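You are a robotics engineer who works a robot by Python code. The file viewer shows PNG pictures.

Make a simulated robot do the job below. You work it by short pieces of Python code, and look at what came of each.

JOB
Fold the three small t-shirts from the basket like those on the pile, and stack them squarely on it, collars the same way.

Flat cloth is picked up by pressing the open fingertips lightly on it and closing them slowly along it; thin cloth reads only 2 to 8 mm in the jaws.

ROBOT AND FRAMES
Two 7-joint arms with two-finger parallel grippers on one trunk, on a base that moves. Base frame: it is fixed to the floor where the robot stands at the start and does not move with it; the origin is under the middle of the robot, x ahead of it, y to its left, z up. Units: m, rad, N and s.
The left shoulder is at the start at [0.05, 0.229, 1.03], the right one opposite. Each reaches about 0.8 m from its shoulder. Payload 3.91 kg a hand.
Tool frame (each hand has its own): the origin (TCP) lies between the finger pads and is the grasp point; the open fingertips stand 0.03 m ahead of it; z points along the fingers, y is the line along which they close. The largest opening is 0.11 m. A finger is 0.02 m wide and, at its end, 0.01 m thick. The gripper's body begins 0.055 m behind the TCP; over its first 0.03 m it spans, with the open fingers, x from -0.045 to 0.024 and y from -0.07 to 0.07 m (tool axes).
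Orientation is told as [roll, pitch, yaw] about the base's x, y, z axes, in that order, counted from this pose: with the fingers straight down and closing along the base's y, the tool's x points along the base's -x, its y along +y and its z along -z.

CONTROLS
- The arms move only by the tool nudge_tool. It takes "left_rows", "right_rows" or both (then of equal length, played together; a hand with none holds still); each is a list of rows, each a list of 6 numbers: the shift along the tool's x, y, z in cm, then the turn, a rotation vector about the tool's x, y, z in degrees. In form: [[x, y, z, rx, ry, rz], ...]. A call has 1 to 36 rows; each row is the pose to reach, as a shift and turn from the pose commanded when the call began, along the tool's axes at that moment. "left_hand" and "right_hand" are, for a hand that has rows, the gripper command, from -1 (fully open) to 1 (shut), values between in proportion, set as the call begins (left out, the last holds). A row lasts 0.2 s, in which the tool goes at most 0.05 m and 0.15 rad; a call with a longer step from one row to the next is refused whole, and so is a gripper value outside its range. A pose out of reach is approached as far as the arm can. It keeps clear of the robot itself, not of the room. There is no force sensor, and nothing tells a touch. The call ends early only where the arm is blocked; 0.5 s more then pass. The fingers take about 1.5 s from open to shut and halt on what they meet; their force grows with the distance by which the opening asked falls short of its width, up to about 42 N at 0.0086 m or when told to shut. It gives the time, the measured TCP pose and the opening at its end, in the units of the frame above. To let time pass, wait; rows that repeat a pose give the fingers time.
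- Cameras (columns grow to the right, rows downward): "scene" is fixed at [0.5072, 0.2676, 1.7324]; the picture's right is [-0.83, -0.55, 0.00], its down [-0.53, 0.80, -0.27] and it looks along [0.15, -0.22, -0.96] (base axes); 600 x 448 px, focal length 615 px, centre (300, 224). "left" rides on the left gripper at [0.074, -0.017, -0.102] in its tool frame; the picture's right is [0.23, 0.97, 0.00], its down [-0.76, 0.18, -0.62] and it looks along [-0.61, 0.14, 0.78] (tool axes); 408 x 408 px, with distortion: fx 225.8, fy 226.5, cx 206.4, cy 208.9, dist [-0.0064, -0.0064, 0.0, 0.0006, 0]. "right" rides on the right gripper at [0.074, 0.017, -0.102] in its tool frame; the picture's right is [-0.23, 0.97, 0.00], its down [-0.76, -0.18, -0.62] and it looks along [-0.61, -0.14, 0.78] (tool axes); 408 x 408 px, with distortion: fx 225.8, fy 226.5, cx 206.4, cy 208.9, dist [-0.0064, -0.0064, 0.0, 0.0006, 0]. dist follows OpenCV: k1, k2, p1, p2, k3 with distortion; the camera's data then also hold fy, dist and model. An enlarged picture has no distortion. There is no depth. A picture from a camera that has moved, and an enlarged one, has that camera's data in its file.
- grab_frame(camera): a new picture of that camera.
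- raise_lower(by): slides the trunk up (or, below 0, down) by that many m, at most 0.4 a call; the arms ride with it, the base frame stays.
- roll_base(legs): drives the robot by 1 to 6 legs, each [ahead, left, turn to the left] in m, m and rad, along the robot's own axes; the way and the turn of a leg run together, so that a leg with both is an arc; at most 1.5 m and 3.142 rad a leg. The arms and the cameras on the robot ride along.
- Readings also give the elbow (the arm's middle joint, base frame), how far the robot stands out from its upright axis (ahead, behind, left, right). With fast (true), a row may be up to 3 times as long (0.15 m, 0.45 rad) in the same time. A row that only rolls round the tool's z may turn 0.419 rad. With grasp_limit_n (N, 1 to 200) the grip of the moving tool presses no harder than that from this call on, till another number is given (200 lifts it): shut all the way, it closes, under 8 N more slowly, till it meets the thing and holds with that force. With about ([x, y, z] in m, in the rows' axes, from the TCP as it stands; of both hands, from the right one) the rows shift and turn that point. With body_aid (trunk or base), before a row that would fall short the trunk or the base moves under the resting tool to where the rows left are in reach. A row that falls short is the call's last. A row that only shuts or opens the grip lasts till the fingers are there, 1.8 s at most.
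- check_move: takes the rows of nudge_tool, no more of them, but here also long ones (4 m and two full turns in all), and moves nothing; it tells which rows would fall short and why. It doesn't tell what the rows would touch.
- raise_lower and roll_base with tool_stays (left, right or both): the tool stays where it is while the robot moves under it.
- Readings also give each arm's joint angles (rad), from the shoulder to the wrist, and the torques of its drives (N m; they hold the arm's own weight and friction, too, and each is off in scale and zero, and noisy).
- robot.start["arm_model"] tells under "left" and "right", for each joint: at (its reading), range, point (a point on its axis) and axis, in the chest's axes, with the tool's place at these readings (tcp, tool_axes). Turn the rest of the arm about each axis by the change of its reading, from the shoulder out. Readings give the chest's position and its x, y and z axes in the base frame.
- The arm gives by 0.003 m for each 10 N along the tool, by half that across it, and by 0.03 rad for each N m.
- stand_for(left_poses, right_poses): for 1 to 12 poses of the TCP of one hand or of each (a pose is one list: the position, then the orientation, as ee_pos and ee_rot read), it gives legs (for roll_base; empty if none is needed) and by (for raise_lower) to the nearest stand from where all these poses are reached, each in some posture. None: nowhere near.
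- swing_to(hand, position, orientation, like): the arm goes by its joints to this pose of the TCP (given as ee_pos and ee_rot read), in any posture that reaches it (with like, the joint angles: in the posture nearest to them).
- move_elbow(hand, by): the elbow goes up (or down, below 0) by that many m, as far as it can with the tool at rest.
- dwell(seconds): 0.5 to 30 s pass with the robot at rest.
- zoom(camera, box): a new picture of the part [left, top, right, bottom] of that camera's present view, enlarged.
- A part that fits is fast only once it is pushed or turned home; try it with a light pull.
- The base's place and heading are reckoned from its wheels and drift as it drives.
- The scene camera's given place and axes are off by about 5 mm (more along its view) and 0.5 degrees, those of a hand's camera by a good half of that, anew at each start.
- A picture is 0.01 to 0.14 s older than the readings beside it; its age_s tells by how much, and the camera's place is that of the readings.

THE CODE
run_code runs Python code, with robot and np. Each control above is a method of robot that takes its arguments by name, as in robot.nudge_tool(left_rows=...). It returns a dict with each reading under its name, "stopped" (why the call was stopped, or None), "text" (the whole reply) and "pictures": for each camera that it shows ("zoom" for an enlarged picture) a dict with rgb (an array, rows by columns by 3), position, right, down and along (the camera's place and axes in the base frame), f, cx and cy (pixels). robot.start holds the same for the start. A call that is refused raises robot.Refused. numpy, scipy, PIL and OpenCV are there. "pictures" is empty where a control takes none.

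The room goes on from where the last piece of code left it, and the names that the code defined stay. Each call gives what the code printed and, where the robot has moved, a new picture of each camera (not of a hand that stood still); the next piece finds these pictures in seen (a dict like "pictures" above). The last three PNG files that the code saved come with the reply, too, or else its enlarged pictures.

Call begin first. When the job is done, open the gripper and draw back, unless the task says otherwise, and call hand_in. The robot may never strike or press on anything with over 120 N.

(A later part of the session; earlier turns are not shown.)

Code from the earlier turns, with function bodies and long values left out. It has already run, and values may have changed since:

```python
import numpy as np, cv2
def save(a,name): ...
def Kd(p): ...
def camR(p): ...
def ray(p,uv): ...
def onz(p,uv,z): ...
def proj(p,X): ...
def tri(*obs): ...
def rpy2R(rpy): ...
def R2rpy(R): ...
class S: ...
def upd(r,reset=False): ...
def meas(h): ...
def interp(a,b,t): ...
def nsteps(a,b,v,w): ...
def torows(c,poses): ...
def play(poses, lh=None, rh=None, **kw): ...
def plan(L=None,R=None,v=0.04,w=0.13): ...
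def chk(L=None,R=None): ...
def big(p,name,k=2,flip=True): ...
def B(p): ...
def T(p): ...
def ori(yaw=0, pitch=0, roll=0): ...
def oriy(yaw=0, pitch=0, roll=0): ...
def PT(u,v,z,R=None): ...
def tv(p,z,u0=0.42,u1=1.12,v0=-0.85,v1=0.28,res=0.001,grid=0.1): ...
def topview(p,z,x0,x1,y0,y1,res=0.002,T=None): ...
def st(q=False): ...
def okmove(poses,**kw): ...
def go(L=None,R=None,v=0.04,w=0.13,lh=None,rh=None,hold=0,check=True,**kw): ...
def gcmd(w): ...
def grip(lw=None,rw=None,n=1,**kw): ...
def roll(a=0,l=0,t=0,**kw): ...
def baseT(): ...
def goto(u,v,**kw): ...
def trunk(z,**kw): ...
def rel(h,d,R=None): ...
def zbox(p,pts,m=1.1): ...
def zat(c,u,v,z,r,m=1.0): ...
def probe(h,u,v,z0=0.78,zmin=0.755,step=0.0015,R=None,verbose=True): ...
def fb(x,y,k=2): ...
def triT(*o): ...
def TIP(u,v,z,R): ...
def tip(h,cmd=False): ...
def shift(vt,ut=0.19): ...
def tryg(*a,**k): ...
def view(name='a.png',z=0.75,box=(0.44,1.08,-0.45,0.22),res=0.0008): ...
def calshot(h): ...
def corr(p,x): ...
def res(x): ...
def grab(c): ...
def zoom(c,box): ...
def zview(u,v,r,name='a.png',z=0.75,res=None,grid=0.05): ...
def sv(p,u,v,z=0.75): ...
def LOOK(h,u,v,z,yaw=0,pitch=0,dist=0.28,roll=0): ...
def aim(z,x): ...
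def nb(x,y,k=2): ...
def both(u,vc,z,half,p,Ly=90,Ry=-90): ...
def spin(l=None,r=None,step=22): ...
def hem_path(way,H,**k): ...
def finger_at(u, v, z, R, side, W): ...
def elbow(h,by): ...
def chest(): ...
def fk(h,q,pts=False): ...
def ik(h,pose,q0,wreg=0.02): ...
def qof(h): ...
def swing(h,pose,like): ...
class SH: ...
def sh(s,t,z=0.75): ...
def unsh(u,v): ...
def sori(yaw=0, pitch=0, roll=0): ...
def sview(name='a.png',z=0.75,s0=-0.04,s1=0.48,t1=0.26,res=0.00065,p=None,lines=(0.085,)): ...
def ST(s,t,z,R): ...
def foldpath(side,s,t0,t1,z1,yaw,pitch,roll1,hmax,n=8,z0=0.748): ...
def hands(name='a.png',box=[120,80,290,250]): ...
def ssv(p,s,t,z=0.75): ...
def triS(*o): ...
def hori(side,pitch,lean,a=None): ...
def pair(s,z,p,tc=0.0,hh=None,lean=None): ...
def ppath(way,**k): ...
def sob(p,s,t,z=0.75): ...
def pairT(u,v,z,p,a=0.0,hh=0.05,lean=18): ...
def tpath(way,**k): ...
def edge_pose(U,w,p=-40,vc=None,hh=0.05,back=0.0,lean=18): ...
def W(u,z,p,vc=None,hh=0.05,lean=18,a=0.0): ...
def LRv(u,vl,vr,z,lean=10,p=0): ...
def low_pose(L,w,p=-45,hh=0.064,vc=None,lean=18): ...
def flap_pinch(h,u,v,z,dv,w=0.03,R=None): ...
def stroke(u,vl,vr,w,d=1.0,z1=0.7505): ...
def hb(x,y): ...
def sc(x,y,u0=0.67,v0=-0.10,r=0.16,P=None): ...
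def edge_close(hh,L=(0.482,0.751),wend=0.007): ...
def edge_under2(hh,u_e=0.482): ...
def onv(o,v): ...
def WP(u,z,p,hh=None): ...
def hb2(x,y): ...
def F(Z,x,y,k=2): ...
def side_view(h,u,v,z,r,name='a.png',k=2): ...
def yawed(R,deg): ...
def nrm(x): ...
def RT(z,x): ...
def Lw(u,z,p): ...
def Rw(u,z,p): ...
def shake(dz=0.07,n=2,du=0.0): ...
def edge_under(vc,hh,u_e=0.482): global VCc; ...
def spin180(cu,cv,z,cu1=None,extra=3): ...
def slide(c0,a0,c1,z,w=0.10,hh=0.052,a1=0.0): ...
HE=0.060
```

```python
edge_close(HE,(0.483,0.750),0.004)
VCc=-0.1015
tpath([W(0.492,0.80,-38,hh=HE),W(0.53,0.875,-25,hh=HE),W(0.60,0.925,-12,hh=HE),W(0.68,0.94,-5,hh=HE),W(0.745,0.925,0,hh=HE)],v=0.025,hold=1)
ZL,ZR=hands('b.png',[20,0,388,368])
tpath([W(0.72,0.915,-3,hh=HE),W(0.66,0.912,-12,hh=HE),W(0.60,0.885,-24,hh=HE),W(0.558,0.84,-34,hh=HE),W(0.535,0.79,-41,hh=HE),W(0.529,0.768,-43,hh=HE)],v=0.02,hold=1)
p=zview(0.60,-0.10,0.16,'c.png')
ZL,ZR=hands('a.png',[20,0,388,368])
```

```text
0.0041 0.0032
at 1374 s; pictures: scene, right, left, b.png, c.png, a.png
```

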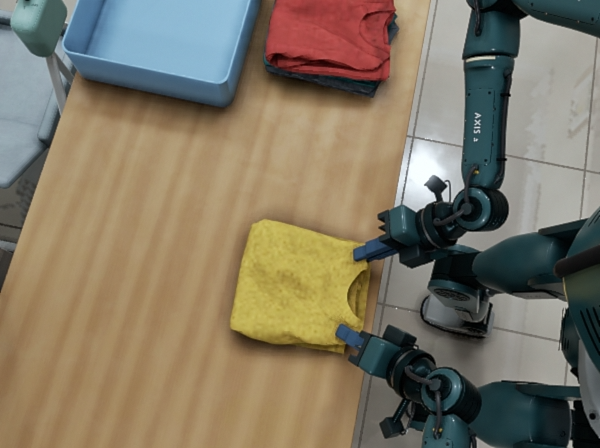

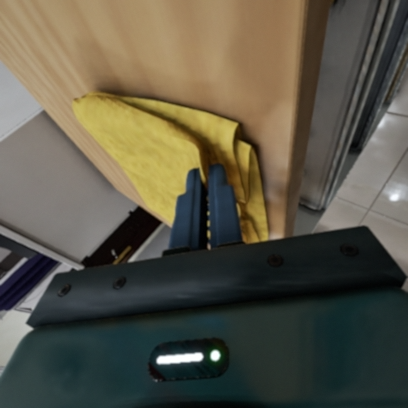

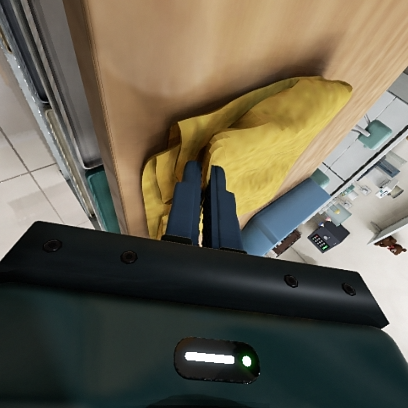

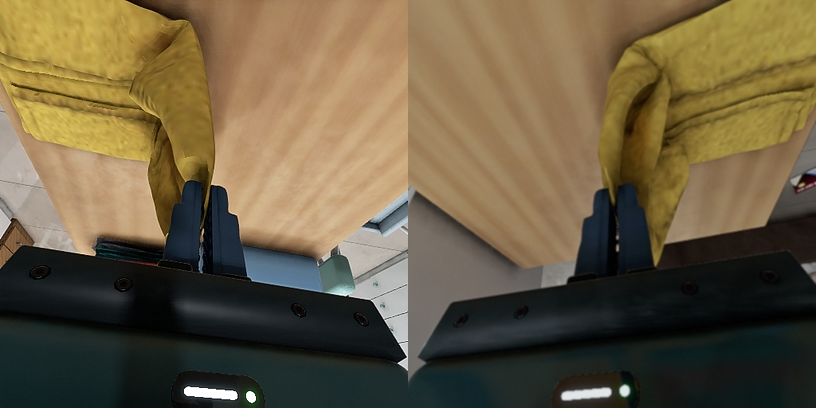

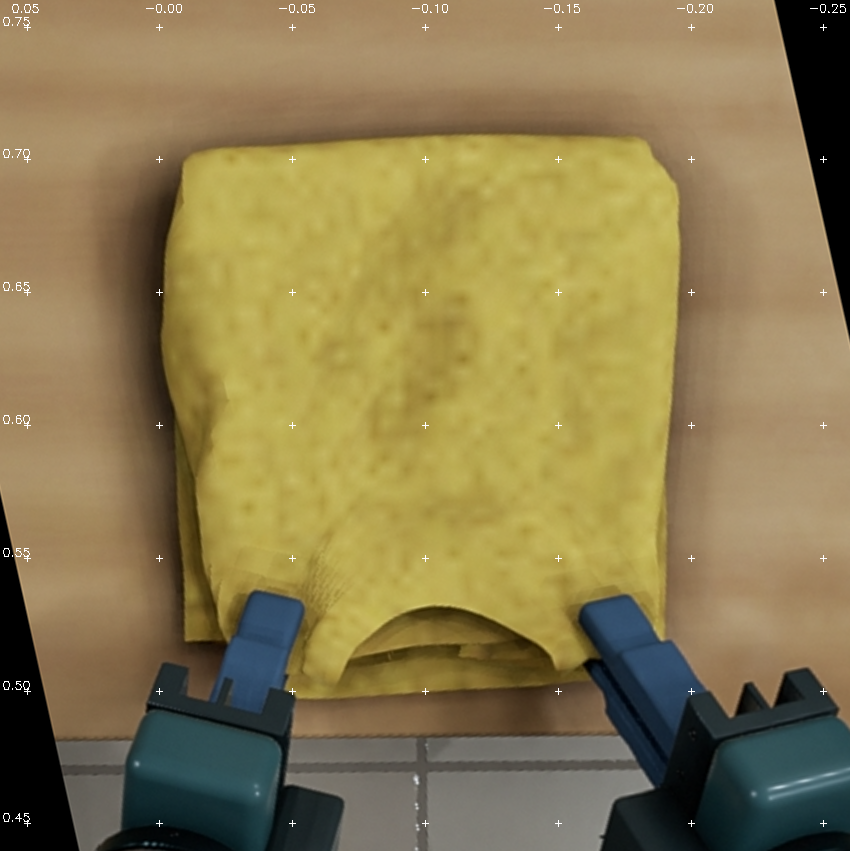

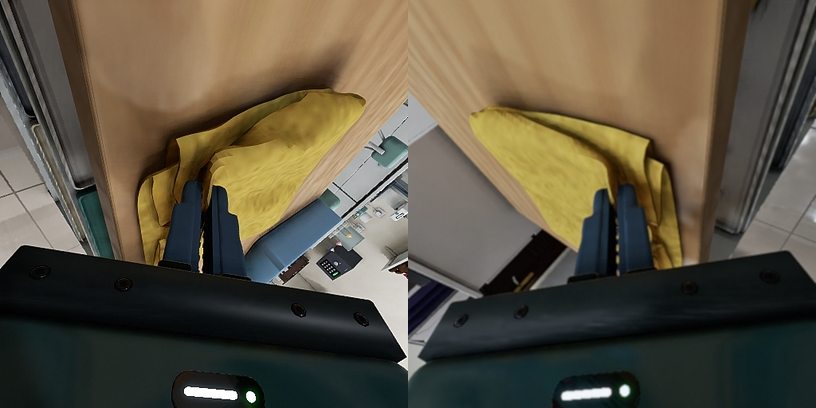

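```python
tpath([W(0.521,0.767,-43,hh=HE)],v=0.005,hold=1)
grip(0.02,0.02,n=3,grasp_limit_n=200)
tpath([W(0.503,0.776,-42,hh=HE),W(0.485,0.785,-36,hh=HE),W(0.49,0.83,-15,hh=HE)],v=0.012)
tpath([W(0.58,0.87,0,hh=0.18)],v=0.045)
p=zview(0.60,-0.10,0.16,'c.png')
ZL,ZR=hands('a.png',[60,30,350,320])
```

```text
at 1380 s; pictures: scene, right, left, c.png, a.png
```

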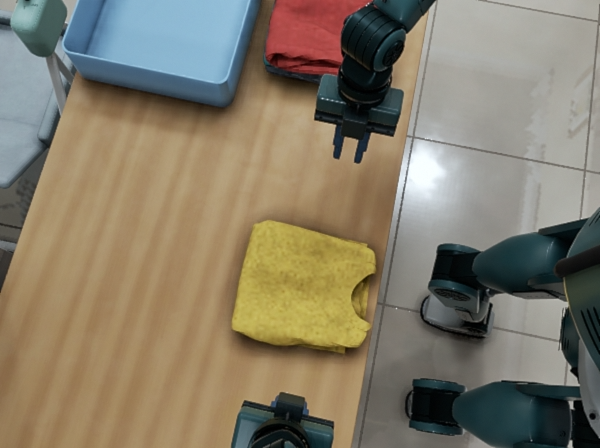

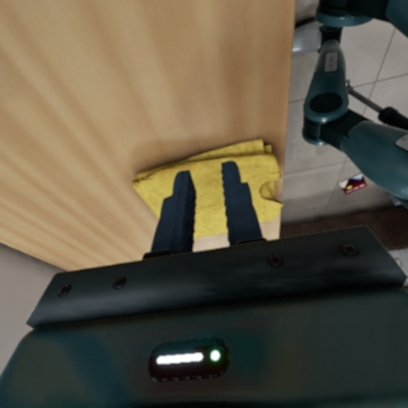

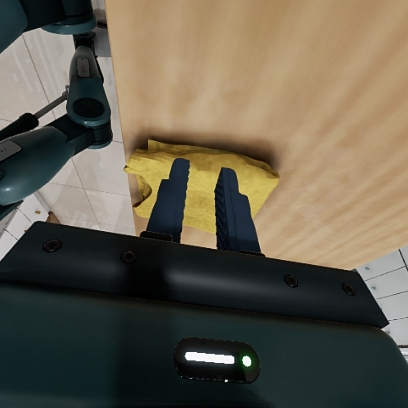

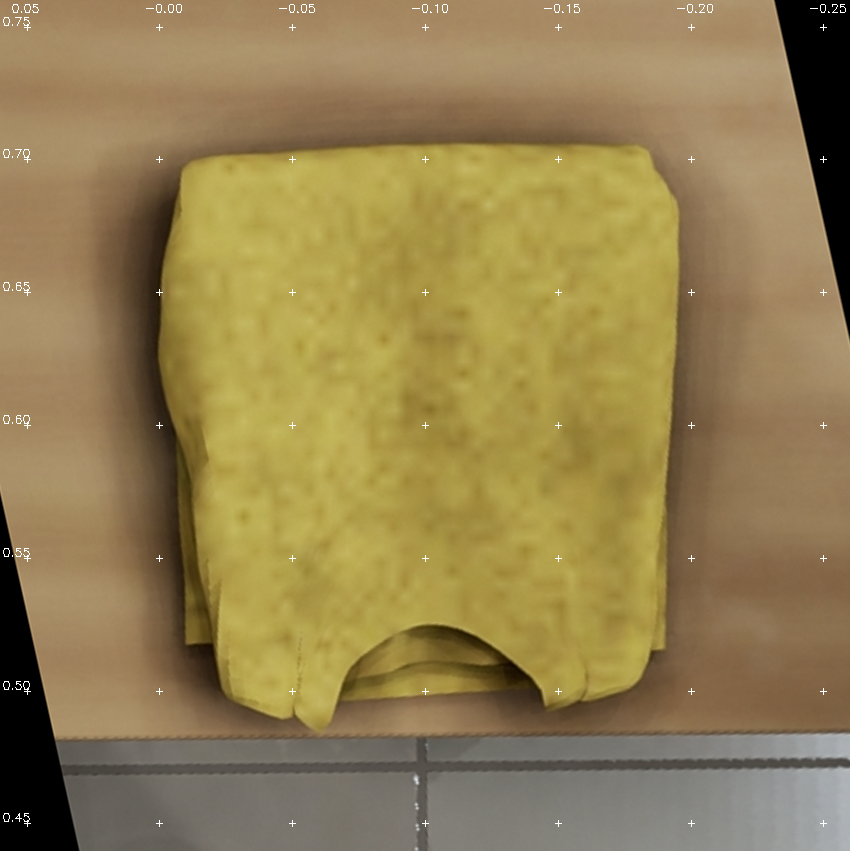

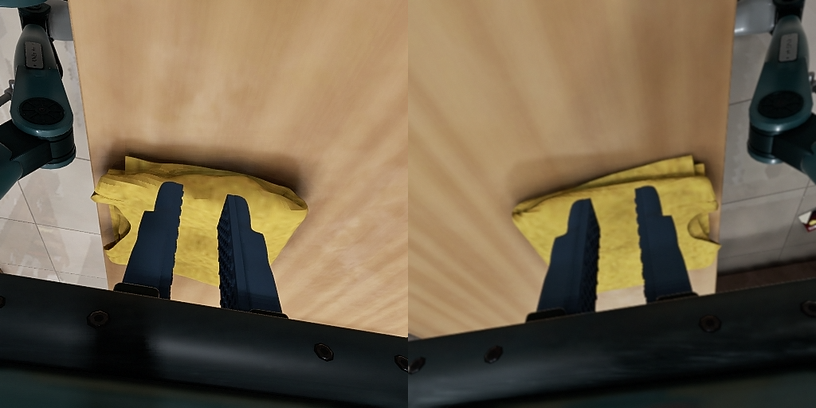

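```python
tpath([W(0.62,0.785,0,hh=0.135,lean=40)],v=0.045,lh=-1,rh=-1,hold=2)
ZL=zat('left',0.61,-0.01,0.755,0.11); ZR=zat('right',0.61,-0.19,0.755,0.11)
save(cv2.resize(np.hstack([ZL['rgb'][::-1,::-1],ZR['rgb'][::-1,::-1]]),None,fx=2,fy=2,interpolation=cv2.INTER_CUBIC),'a.png')
```

```text
at 1382 s; pictures: scene, right, left, a.png
```

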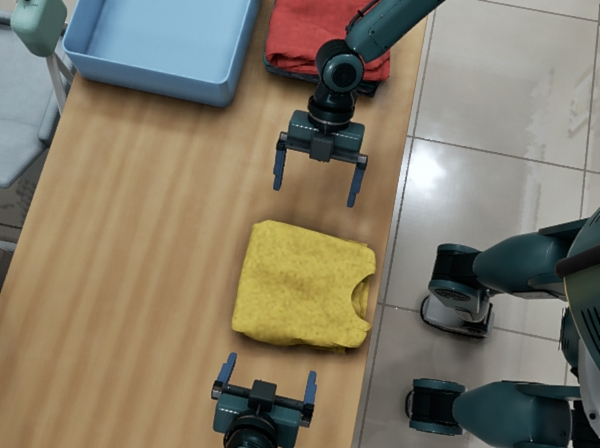

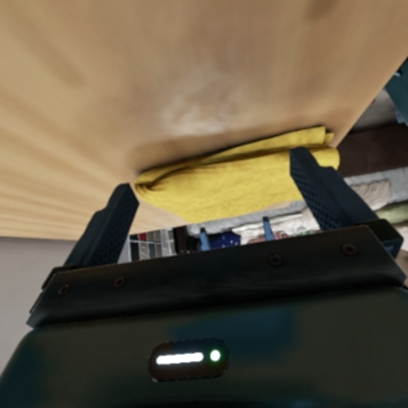

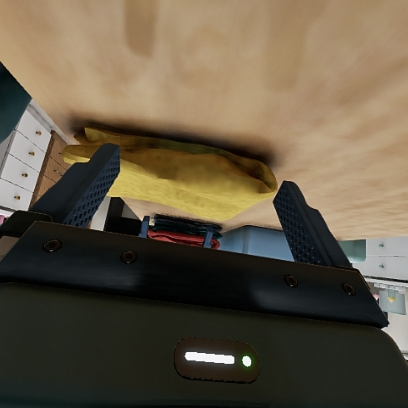

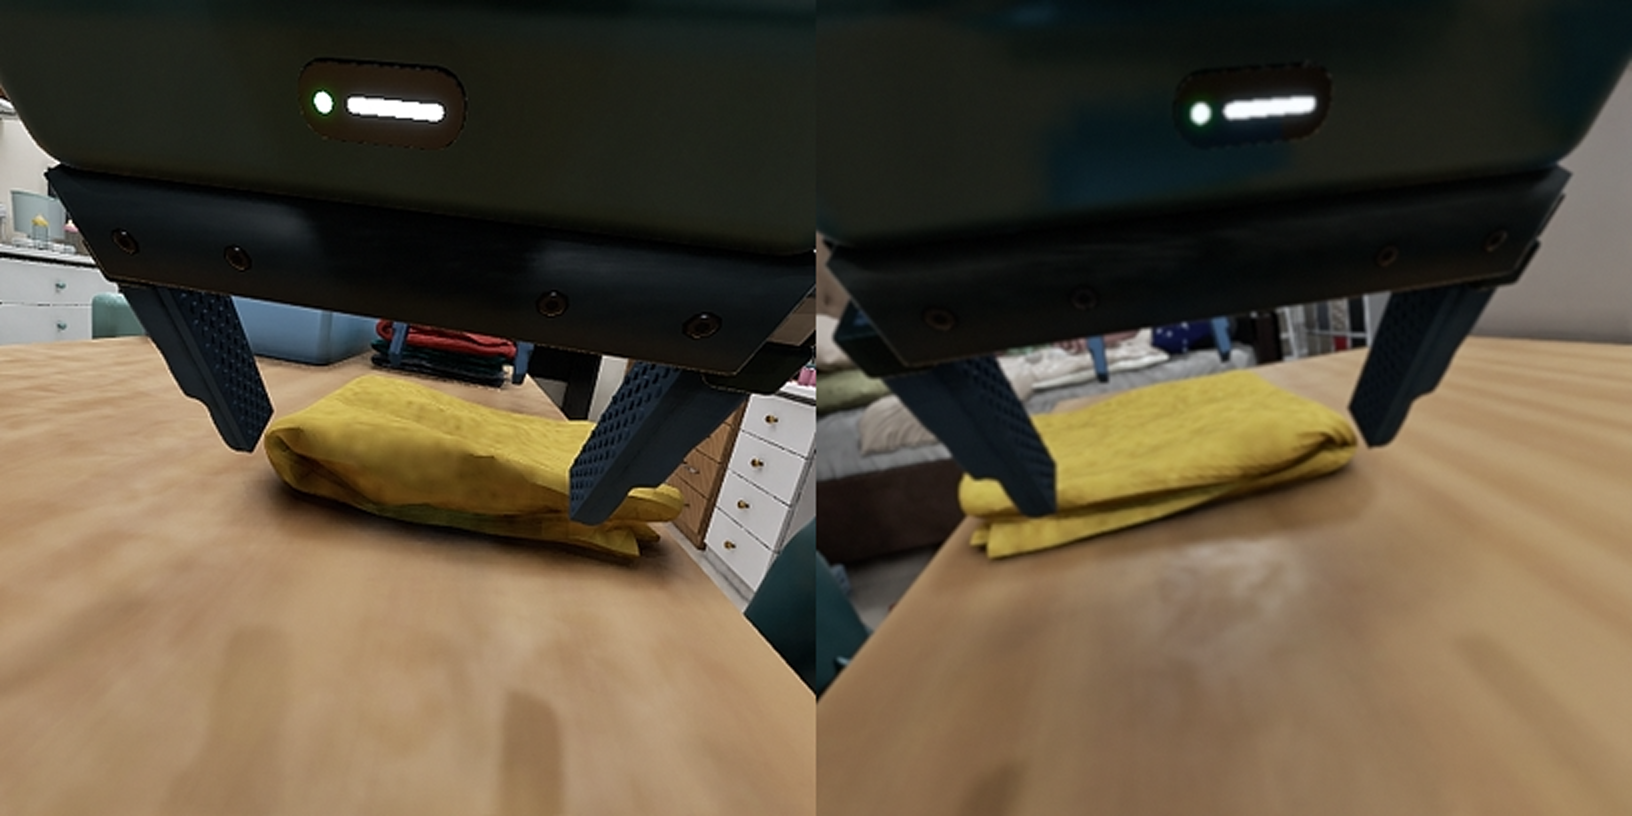

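```python
import inspect
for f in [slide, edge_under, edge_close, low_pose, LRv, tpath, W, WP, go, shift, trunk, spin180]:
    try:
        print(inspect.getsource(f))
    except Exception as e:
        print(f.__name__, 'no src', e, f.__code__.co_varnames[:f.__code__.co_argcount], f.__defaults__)
print(tip('left'), tip('right'), baseT())
```

```text
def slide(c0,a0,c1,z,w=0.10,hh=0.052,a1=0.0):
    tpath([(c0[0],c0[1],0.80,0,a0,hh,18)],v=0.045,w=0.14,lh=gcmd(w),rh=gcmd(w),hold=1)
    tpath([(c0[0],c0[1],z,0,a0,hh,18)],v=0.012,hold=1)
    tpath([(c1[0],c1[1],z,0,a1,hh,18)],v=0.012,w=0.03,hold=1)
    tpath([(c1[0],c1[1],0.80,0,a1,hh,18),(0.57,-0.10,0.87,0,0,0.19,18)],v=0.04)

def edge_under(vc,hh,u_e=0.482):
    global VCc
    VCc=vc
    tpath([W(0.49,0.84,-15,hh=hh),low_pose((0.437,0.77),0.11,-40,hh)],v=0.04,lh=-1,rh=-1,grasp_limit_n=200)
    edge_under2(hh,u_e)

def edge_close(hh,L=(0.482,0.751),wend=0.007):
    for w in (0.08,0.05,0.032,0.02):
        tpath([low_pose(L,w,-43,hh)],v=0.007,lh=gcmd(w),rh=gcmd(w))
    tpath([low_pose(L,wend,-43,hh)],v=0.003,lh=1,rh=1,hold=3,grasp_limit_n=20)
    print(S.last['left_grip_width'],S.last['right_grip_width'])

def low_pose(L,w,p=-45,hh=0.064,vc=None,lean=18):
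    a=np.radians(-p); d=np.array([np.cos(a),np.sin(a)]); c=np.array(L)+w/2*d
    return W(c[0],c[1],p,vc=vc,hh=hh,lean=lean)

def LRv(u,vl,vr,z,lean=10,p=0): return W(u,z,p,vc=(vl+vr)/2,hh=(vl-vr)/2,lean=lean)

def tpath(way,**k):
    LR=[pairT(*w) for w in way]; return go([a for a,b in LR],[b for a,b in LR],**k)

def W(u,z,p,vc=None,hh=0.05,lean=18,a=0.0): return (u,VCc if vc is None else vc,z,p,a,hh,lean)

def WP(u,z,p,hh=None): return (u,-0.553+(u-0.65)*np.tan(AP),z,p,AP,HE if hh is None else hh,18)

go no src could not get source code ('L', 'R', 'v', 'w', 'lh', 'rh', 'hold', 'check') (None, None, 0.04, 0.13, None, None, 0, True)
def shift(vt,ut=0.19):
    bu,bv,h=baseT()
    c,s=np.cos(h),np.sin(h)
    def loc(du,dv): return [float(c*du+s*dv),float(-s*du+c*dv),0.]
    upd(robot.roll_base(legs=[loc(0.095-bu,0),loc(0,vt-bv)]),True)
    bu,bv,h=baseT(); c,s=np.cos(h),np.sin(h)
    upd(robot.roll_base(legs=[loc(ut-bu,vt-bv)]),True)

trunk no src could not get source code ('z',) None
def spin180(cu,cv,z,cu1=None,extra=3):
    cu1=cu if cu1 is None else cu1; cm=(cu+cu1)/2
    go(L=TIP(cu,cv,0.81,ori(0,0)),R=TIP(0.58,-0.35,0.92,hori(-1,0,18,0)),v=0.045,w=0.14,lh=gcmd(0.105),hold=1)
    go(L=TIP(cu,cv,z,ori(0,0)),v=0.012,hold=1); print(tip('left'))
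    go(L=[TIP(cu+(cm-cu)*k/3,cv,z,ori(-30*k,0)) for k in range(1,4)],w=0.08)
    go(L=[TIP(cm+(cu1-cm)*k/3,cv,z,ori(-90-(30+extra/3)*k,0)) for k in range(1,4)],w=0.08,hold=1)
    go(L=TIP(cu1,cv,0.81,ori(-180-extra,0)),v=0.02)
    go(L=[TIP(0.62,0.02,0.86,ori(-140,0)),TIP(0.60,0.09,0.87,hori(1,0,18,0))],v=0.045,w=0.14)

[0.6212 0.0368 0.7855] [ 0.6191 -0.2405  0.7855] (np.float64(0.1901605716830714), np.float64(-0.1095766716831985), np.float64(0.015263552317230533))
at 1382 s; pictures: none, as the robot has not moved
```

```python
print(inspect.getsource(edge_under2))
tpath([(0.60,-0.102,0.83,0,0,0.15,30),(0.57,-0.10,0.87,0,0,0.19,18)],v=0.04,hold=1)
print(tip('left'),tip('right'))
Z=zview(0.61,-0.10,0.19,'z1',0.75)
```

```text
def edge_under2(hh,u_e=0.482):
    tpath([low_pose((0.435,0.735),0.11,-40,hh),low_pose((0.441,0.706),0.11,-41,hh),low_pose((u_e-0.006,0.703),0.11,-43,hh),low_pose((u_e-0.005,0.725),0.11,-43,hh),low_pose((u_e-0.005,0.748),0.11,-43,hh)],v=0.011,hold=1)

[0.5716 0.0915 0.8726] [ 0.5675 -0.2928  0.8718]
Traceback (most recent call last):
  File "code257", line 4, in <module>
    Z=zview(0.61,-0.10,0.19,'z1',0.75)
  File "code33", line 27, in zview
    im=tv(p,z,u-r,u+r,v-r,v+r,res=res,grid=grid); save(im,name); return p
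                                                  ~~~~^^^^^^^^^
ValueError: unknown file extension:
at 1383 s; pictures: scene, right, left, 1988_zoom.png
```

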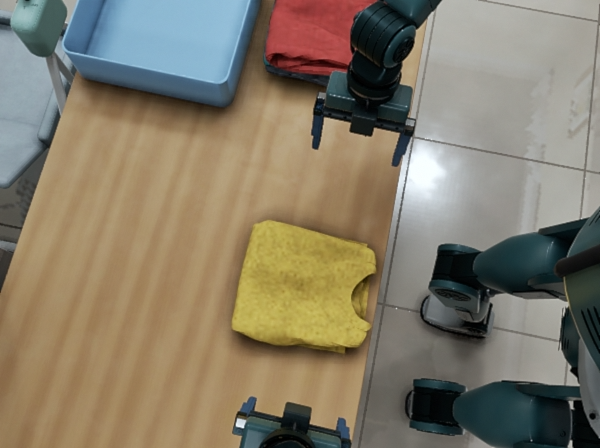

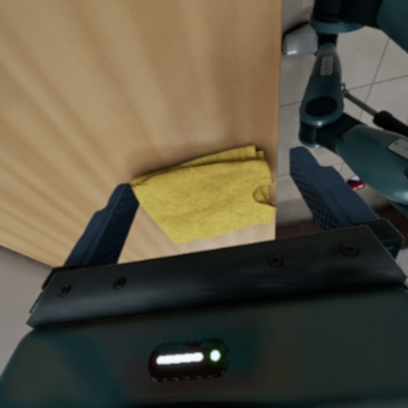

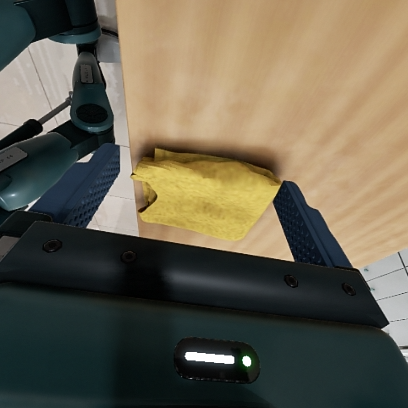

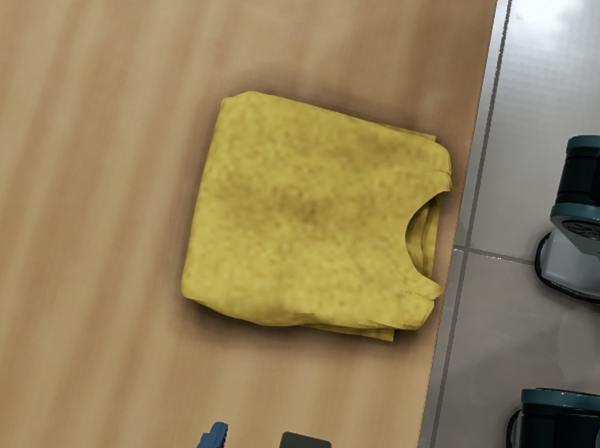

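```python
Z=zview(0.61,-0.10,0.17,'z1.png',0.75)
```

```text
at 1383 s; pictures: z1.png
```

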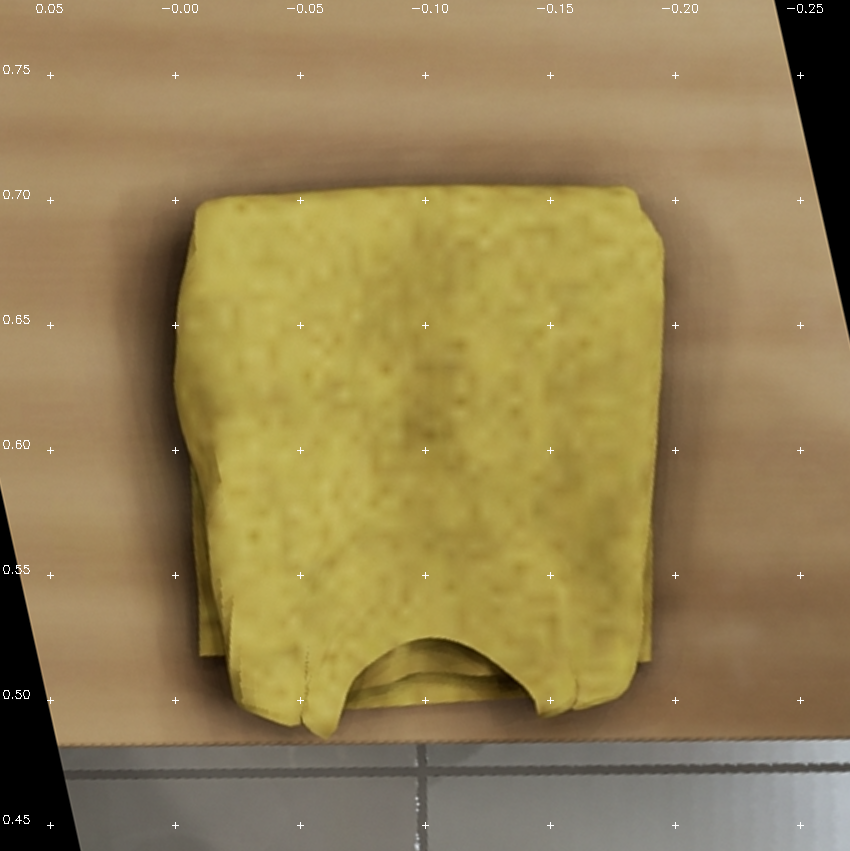

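```python
slide((0.612,-0.10),np.radians(0.7),(0.563,-0.10),0.752)
Z=zview(0.57,-0.10,0.17,'z1.png',0.75)
```

```text
at 1389 s; pictures: scene, right, left, z1.png
```

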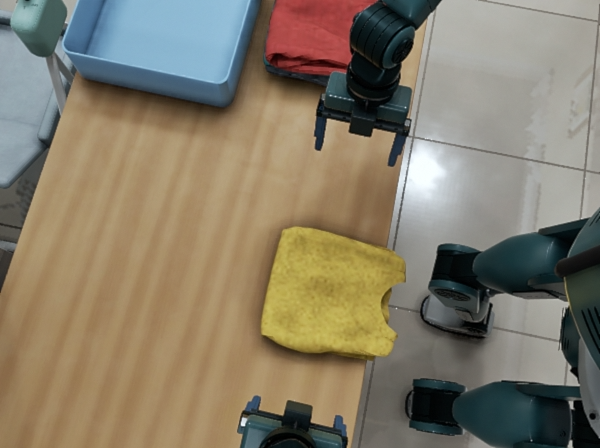

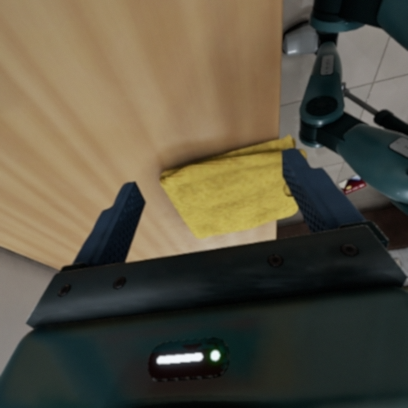

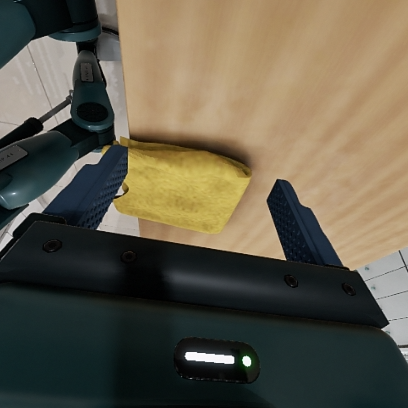

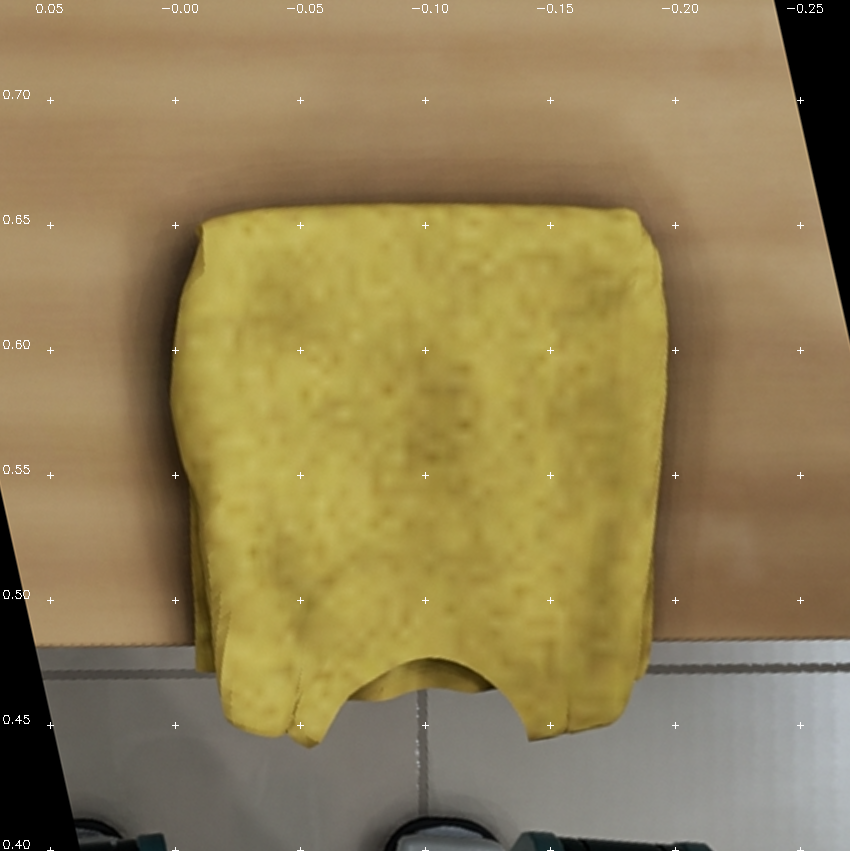

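```python
trunk(1.22)
HE=0.056
edge_under(-0.100,HE)
print(tip('left'),tip('right'))
hands('h.png',[104,80,304,280])
```

```text
[ 0.5161 -0.0442  0.7848] [ 0.5149 -0.1554  0.7855]
at 1396 s; pictures: scene, right, left, h.png
```

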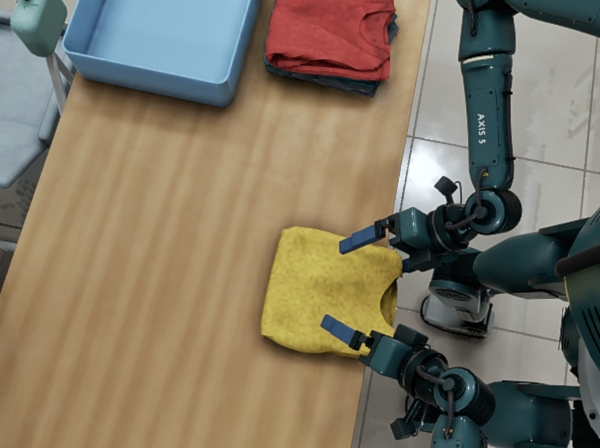

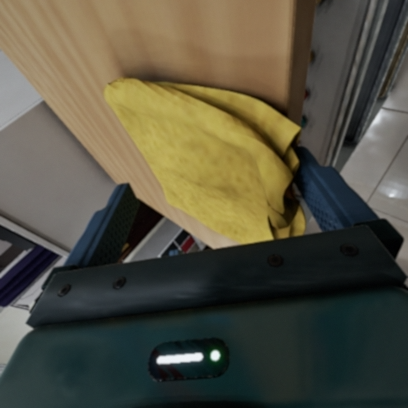

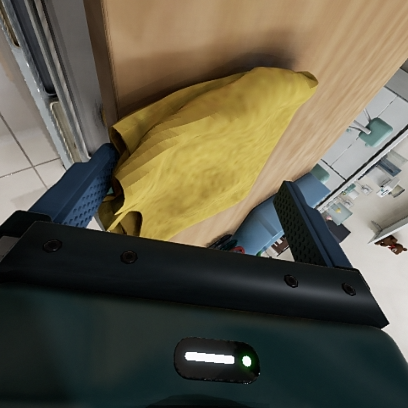

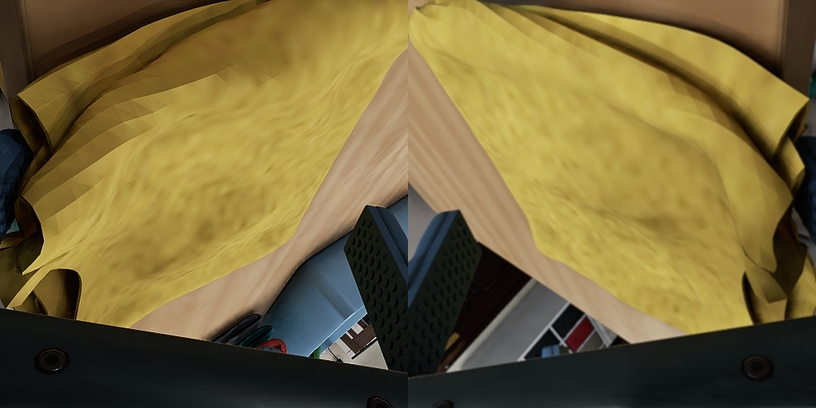

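```python
a=robot.zoom(camera='left',box=[60,100,180,220])['pictures']['zoom']['rgb']
b=robot.zoom(camera='right',box=[240,100,360,220])['pictures']['zoom']['rgb']
from PIL import Image
Image.fromarray(np.hstack([a,b])).resize((1400,700),Image.LANCZOS).save('h.png')
```

```text
at 1396 s; pictures: h.png
```

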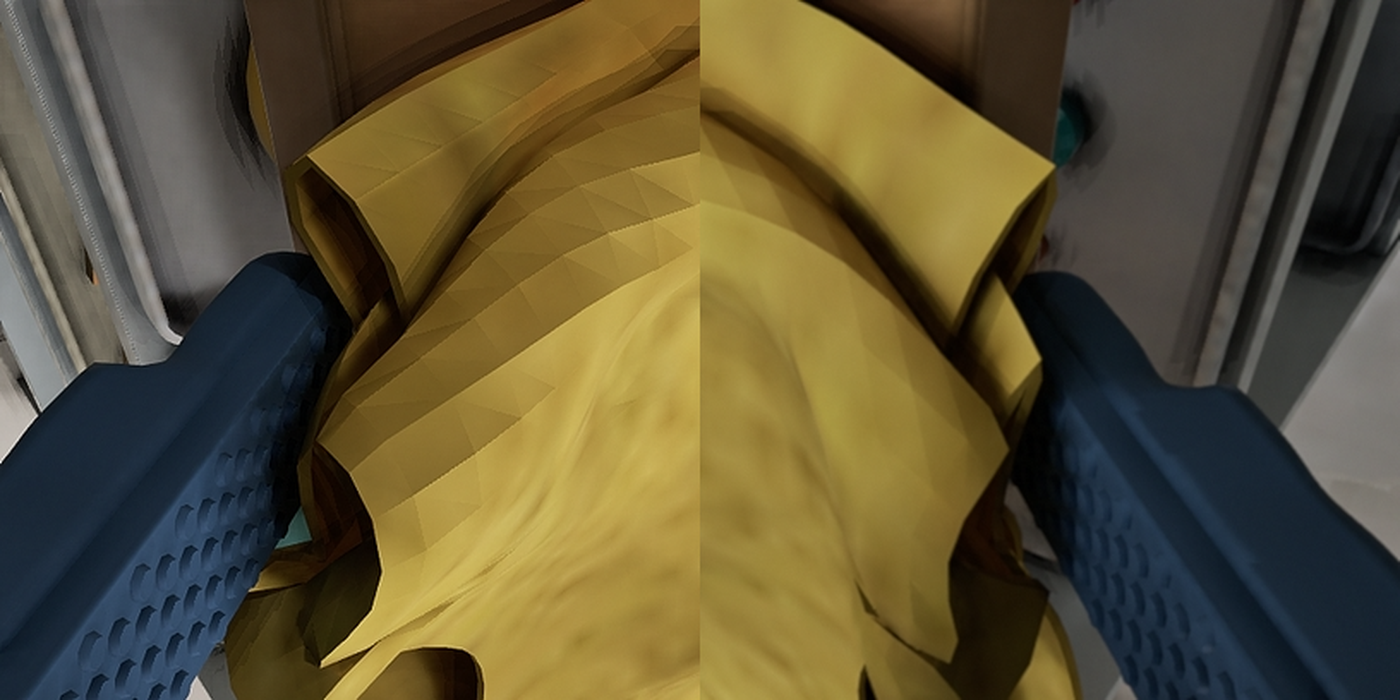

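```python
tpath([low_pose((0.486,0.7515),0.11,-43,HE)],v=0.004,hold=1)
edge_close(HE,(0.486,0.752))
a=robot.zoom(camera='left',box=[120,70,280,230])['pictures']['zoom']['rgb']
b=robot.zoom(camera='right',box=[130,70,290,230])['pictures']['zoom']['rgb']
Image.fromarray(np.hstack([a,b])).resize((1400,700),Image.LANCZOS).save('h.png')
```

```text
0.007 0.007
at 1403 s; pictures: scene, right, left, h.png
```

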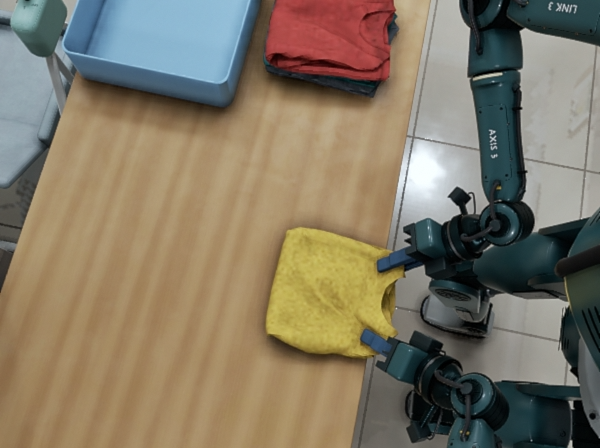

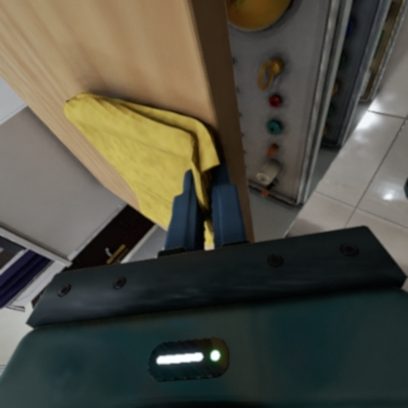

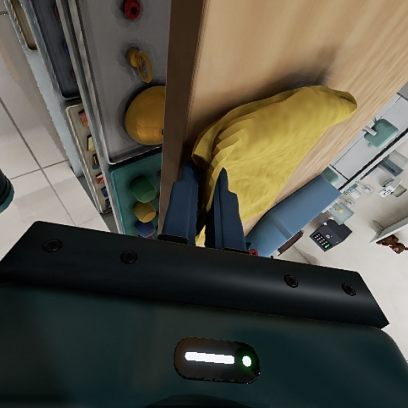

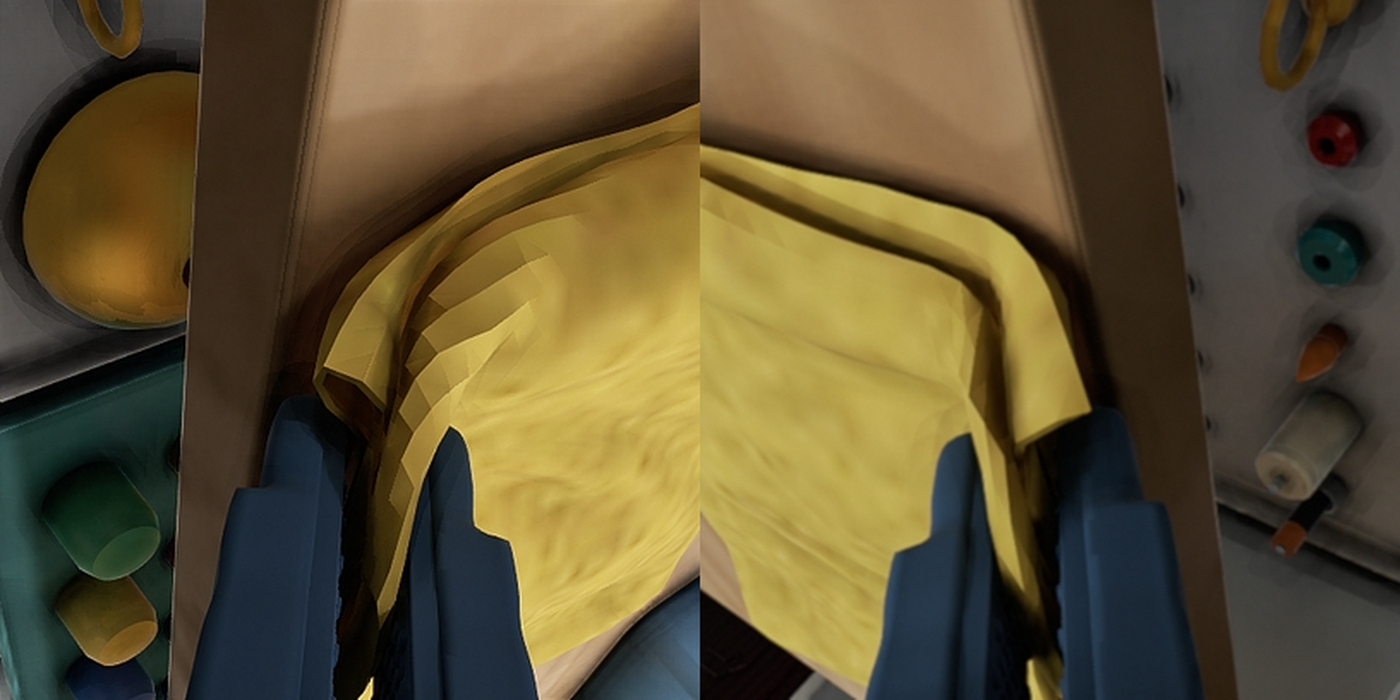

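```python
tpath([W(0.494,0.79,-38,hh=HE),W(0.505,0.83,-29,hh=HE)],v=0.012,hold=2)
print(S.last['left_grip_width'],S.last['right_grip_width'])
a=robot.zoom(camera='left',box=[120,70,280,230])['pictures']['zoom']['rgb']
b=robot.zoom(camera='right',box=[130,70,290,230])['pictures']['zoom']['rgb']
Image.fromarray(np.hstack([a,b])).resize((1400,700),Image.LANCZOS).save('h.png')
```

```text
0.0069 0.0069
at 1405 s; pictures: scene, right, left, h.png
```

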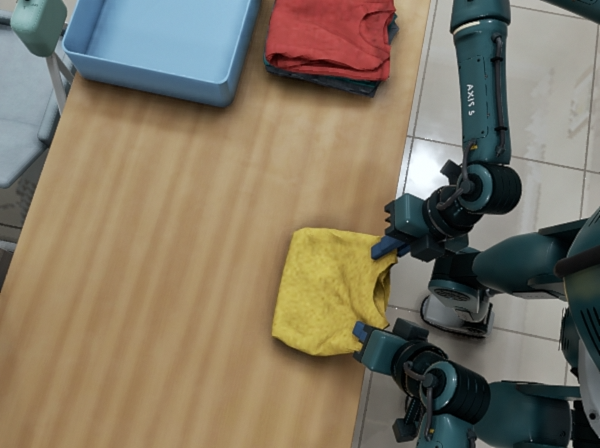

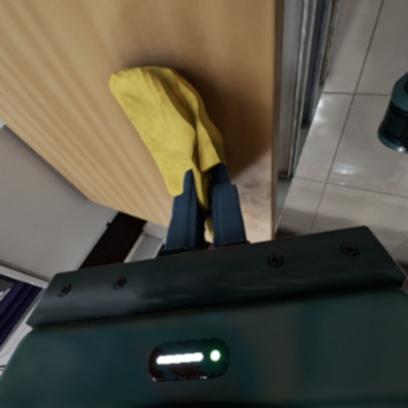

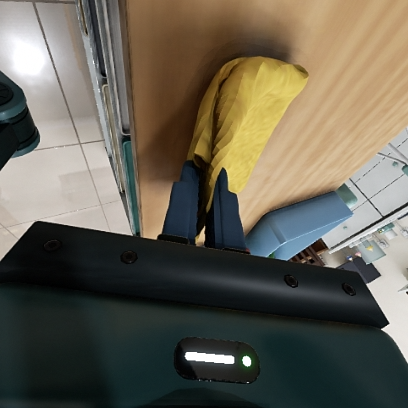

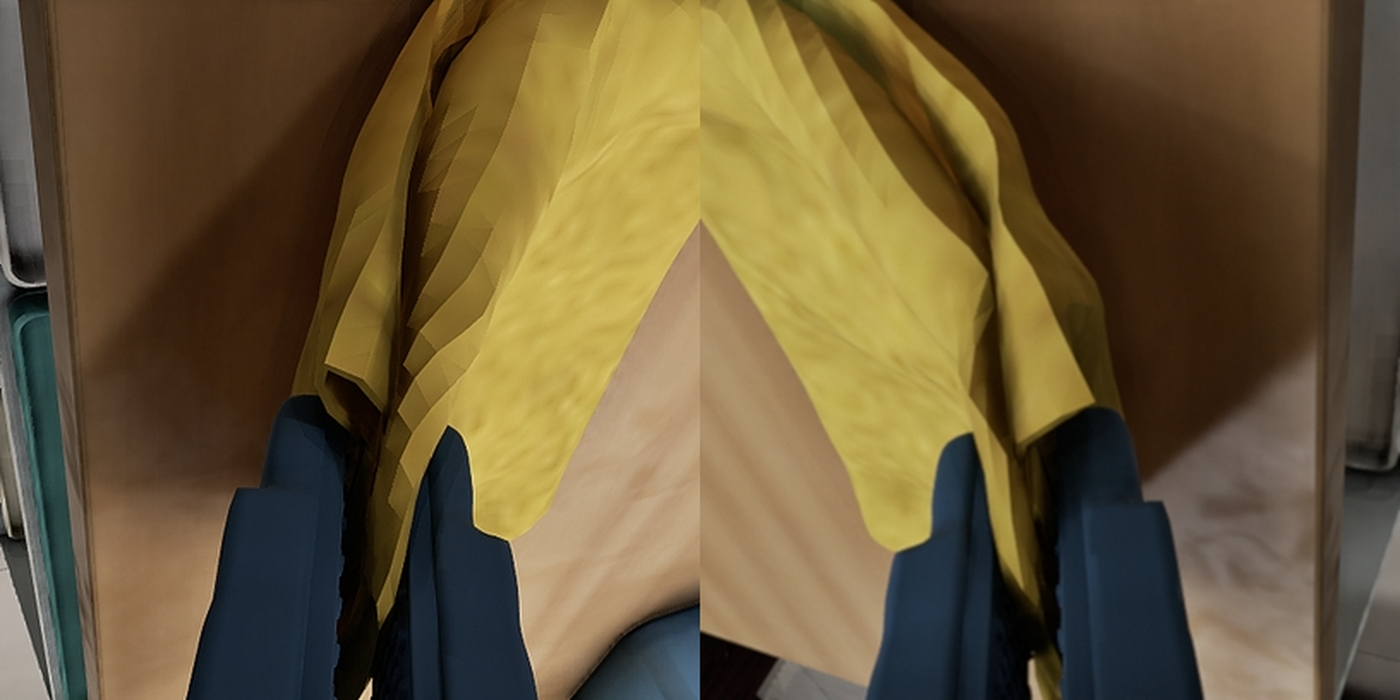

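```python
tpath([W(0.54,0.895,-15,hh=HE),W(0.58,0.96,-5,hh=HE),W(0.60,1.05,0,hh=HE)],v=0.018,hold=3)
print(S.last['left_grip_width'],S.last['right_grip_width'])
a=robot.zoom(camera='left',box=[120,50,300,230])['pictures']['zoom']['rgb']
b=robot.zoom(camera='right',box=[110,50,290,230])['pictures']['zoom']['rgb']
Image.fromarray(np.hstack([a,b])).resize((1400,700),Image.LANCZOS).save('h.png')
```

```text
0.0069 0.0069
at 1409 s; pictures: scene, right, left, h.png
```

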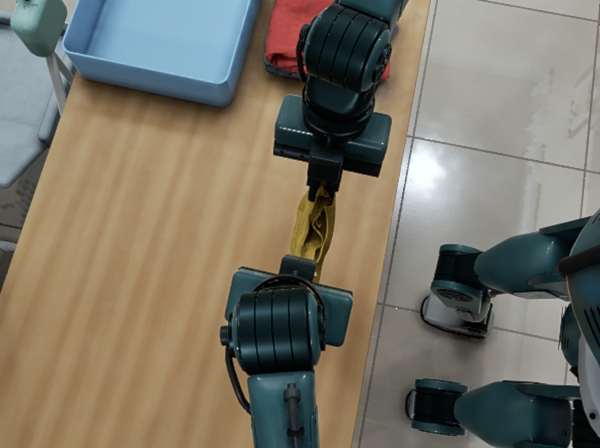

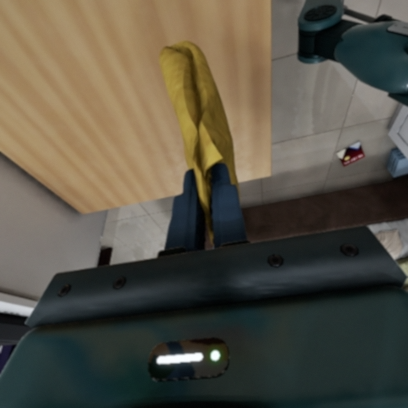

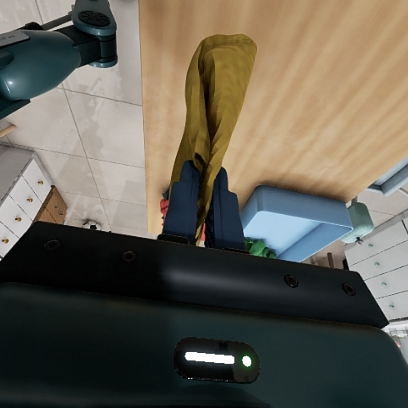

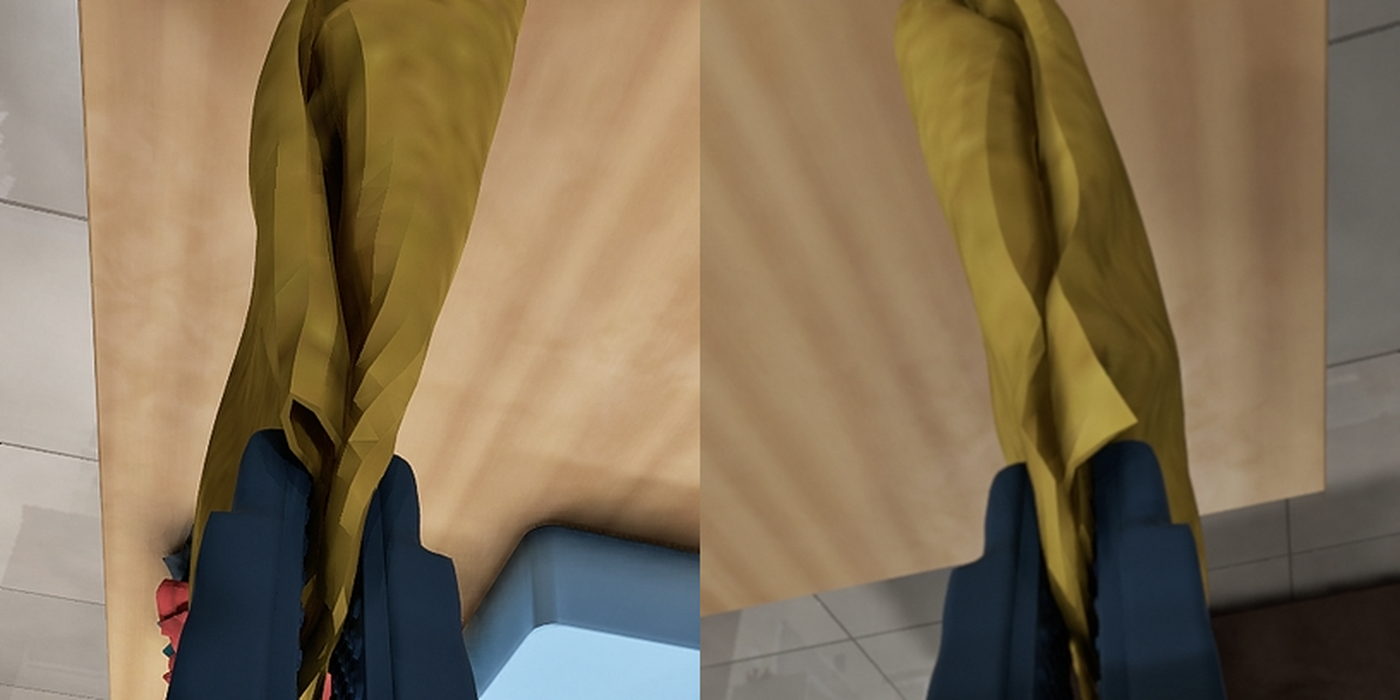

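```python
shift(-0.555)
print(baseT(),tip('left'),tip('right'),S.last['left_grip_width'],S.last['right_grip_width'])
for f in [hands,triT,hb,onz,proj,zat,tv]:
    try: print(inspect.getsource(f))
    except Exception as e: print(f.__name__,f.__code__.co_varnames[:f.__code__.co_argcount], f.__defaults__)
hands('h.png',[60,0,350,290])
```

```text
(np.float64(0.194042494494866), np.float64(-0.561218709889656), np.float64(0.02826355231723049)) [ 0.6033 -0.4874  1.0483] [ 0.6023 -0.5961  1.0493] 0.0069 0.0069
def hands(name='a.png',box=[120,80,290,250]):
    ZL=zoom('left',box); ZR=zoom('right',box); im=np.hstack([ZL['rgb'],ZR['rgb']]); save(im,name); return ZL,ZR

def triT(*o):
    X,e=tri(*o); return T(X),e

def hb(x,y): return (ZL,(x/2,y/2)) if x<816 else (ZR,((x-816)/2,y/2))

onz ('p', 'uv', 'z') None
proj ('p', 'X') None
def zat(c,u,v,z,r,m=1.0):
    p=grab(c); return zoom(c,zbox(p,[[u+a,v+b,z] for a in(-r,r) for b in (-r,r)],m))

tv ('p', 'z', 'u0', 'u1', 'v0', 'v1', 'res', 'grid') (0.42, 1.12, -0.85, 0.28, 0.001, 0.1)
at 1416 s; pictures: scene, right, left, h.png
```

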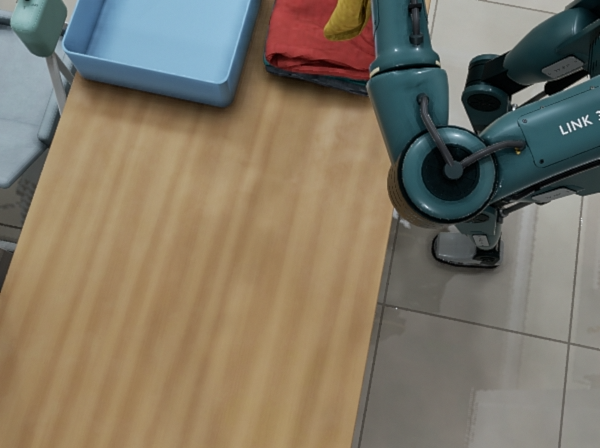

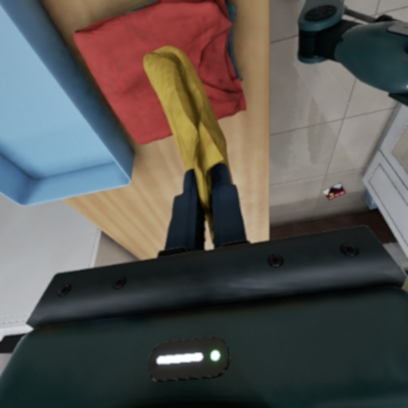

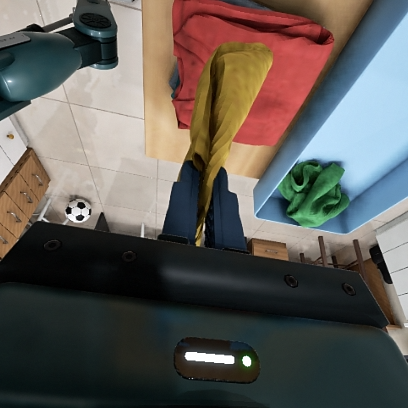

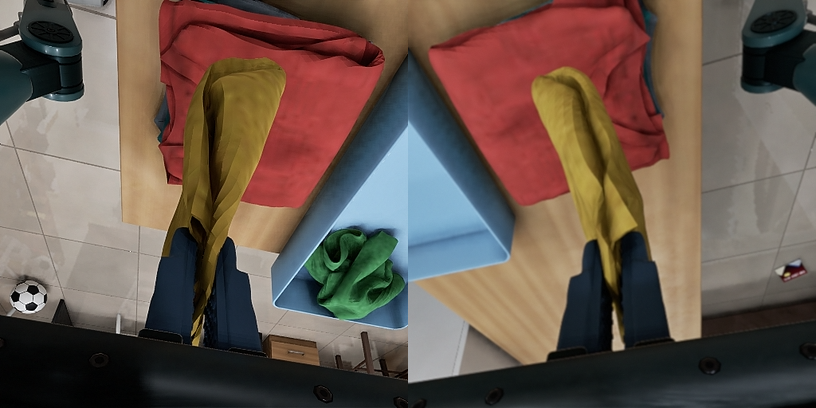

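```python
ZL=zoom('left',[150,0,350,200]); ZR=zoom('right',[60,0,260,200])
Image.fromarray(np.hstack([ZL['rgb'],ZR['rgb']])).resize((1632,816),Image.LANCZOS).save('h.png')
a=tv(ZL,0.805,0.50,0.80,-0.71,-0.41,res=0.0005,grid=0.05); b=tv(ZR,0.805,0.50,0.80,-0.71,-0.41,res=0.0005,grid=0.05)
save(np.hstack([np.array(a),np.array(b)]),'t.png')
```

```text
at 1418 s; pictures: h.png, t.png
```

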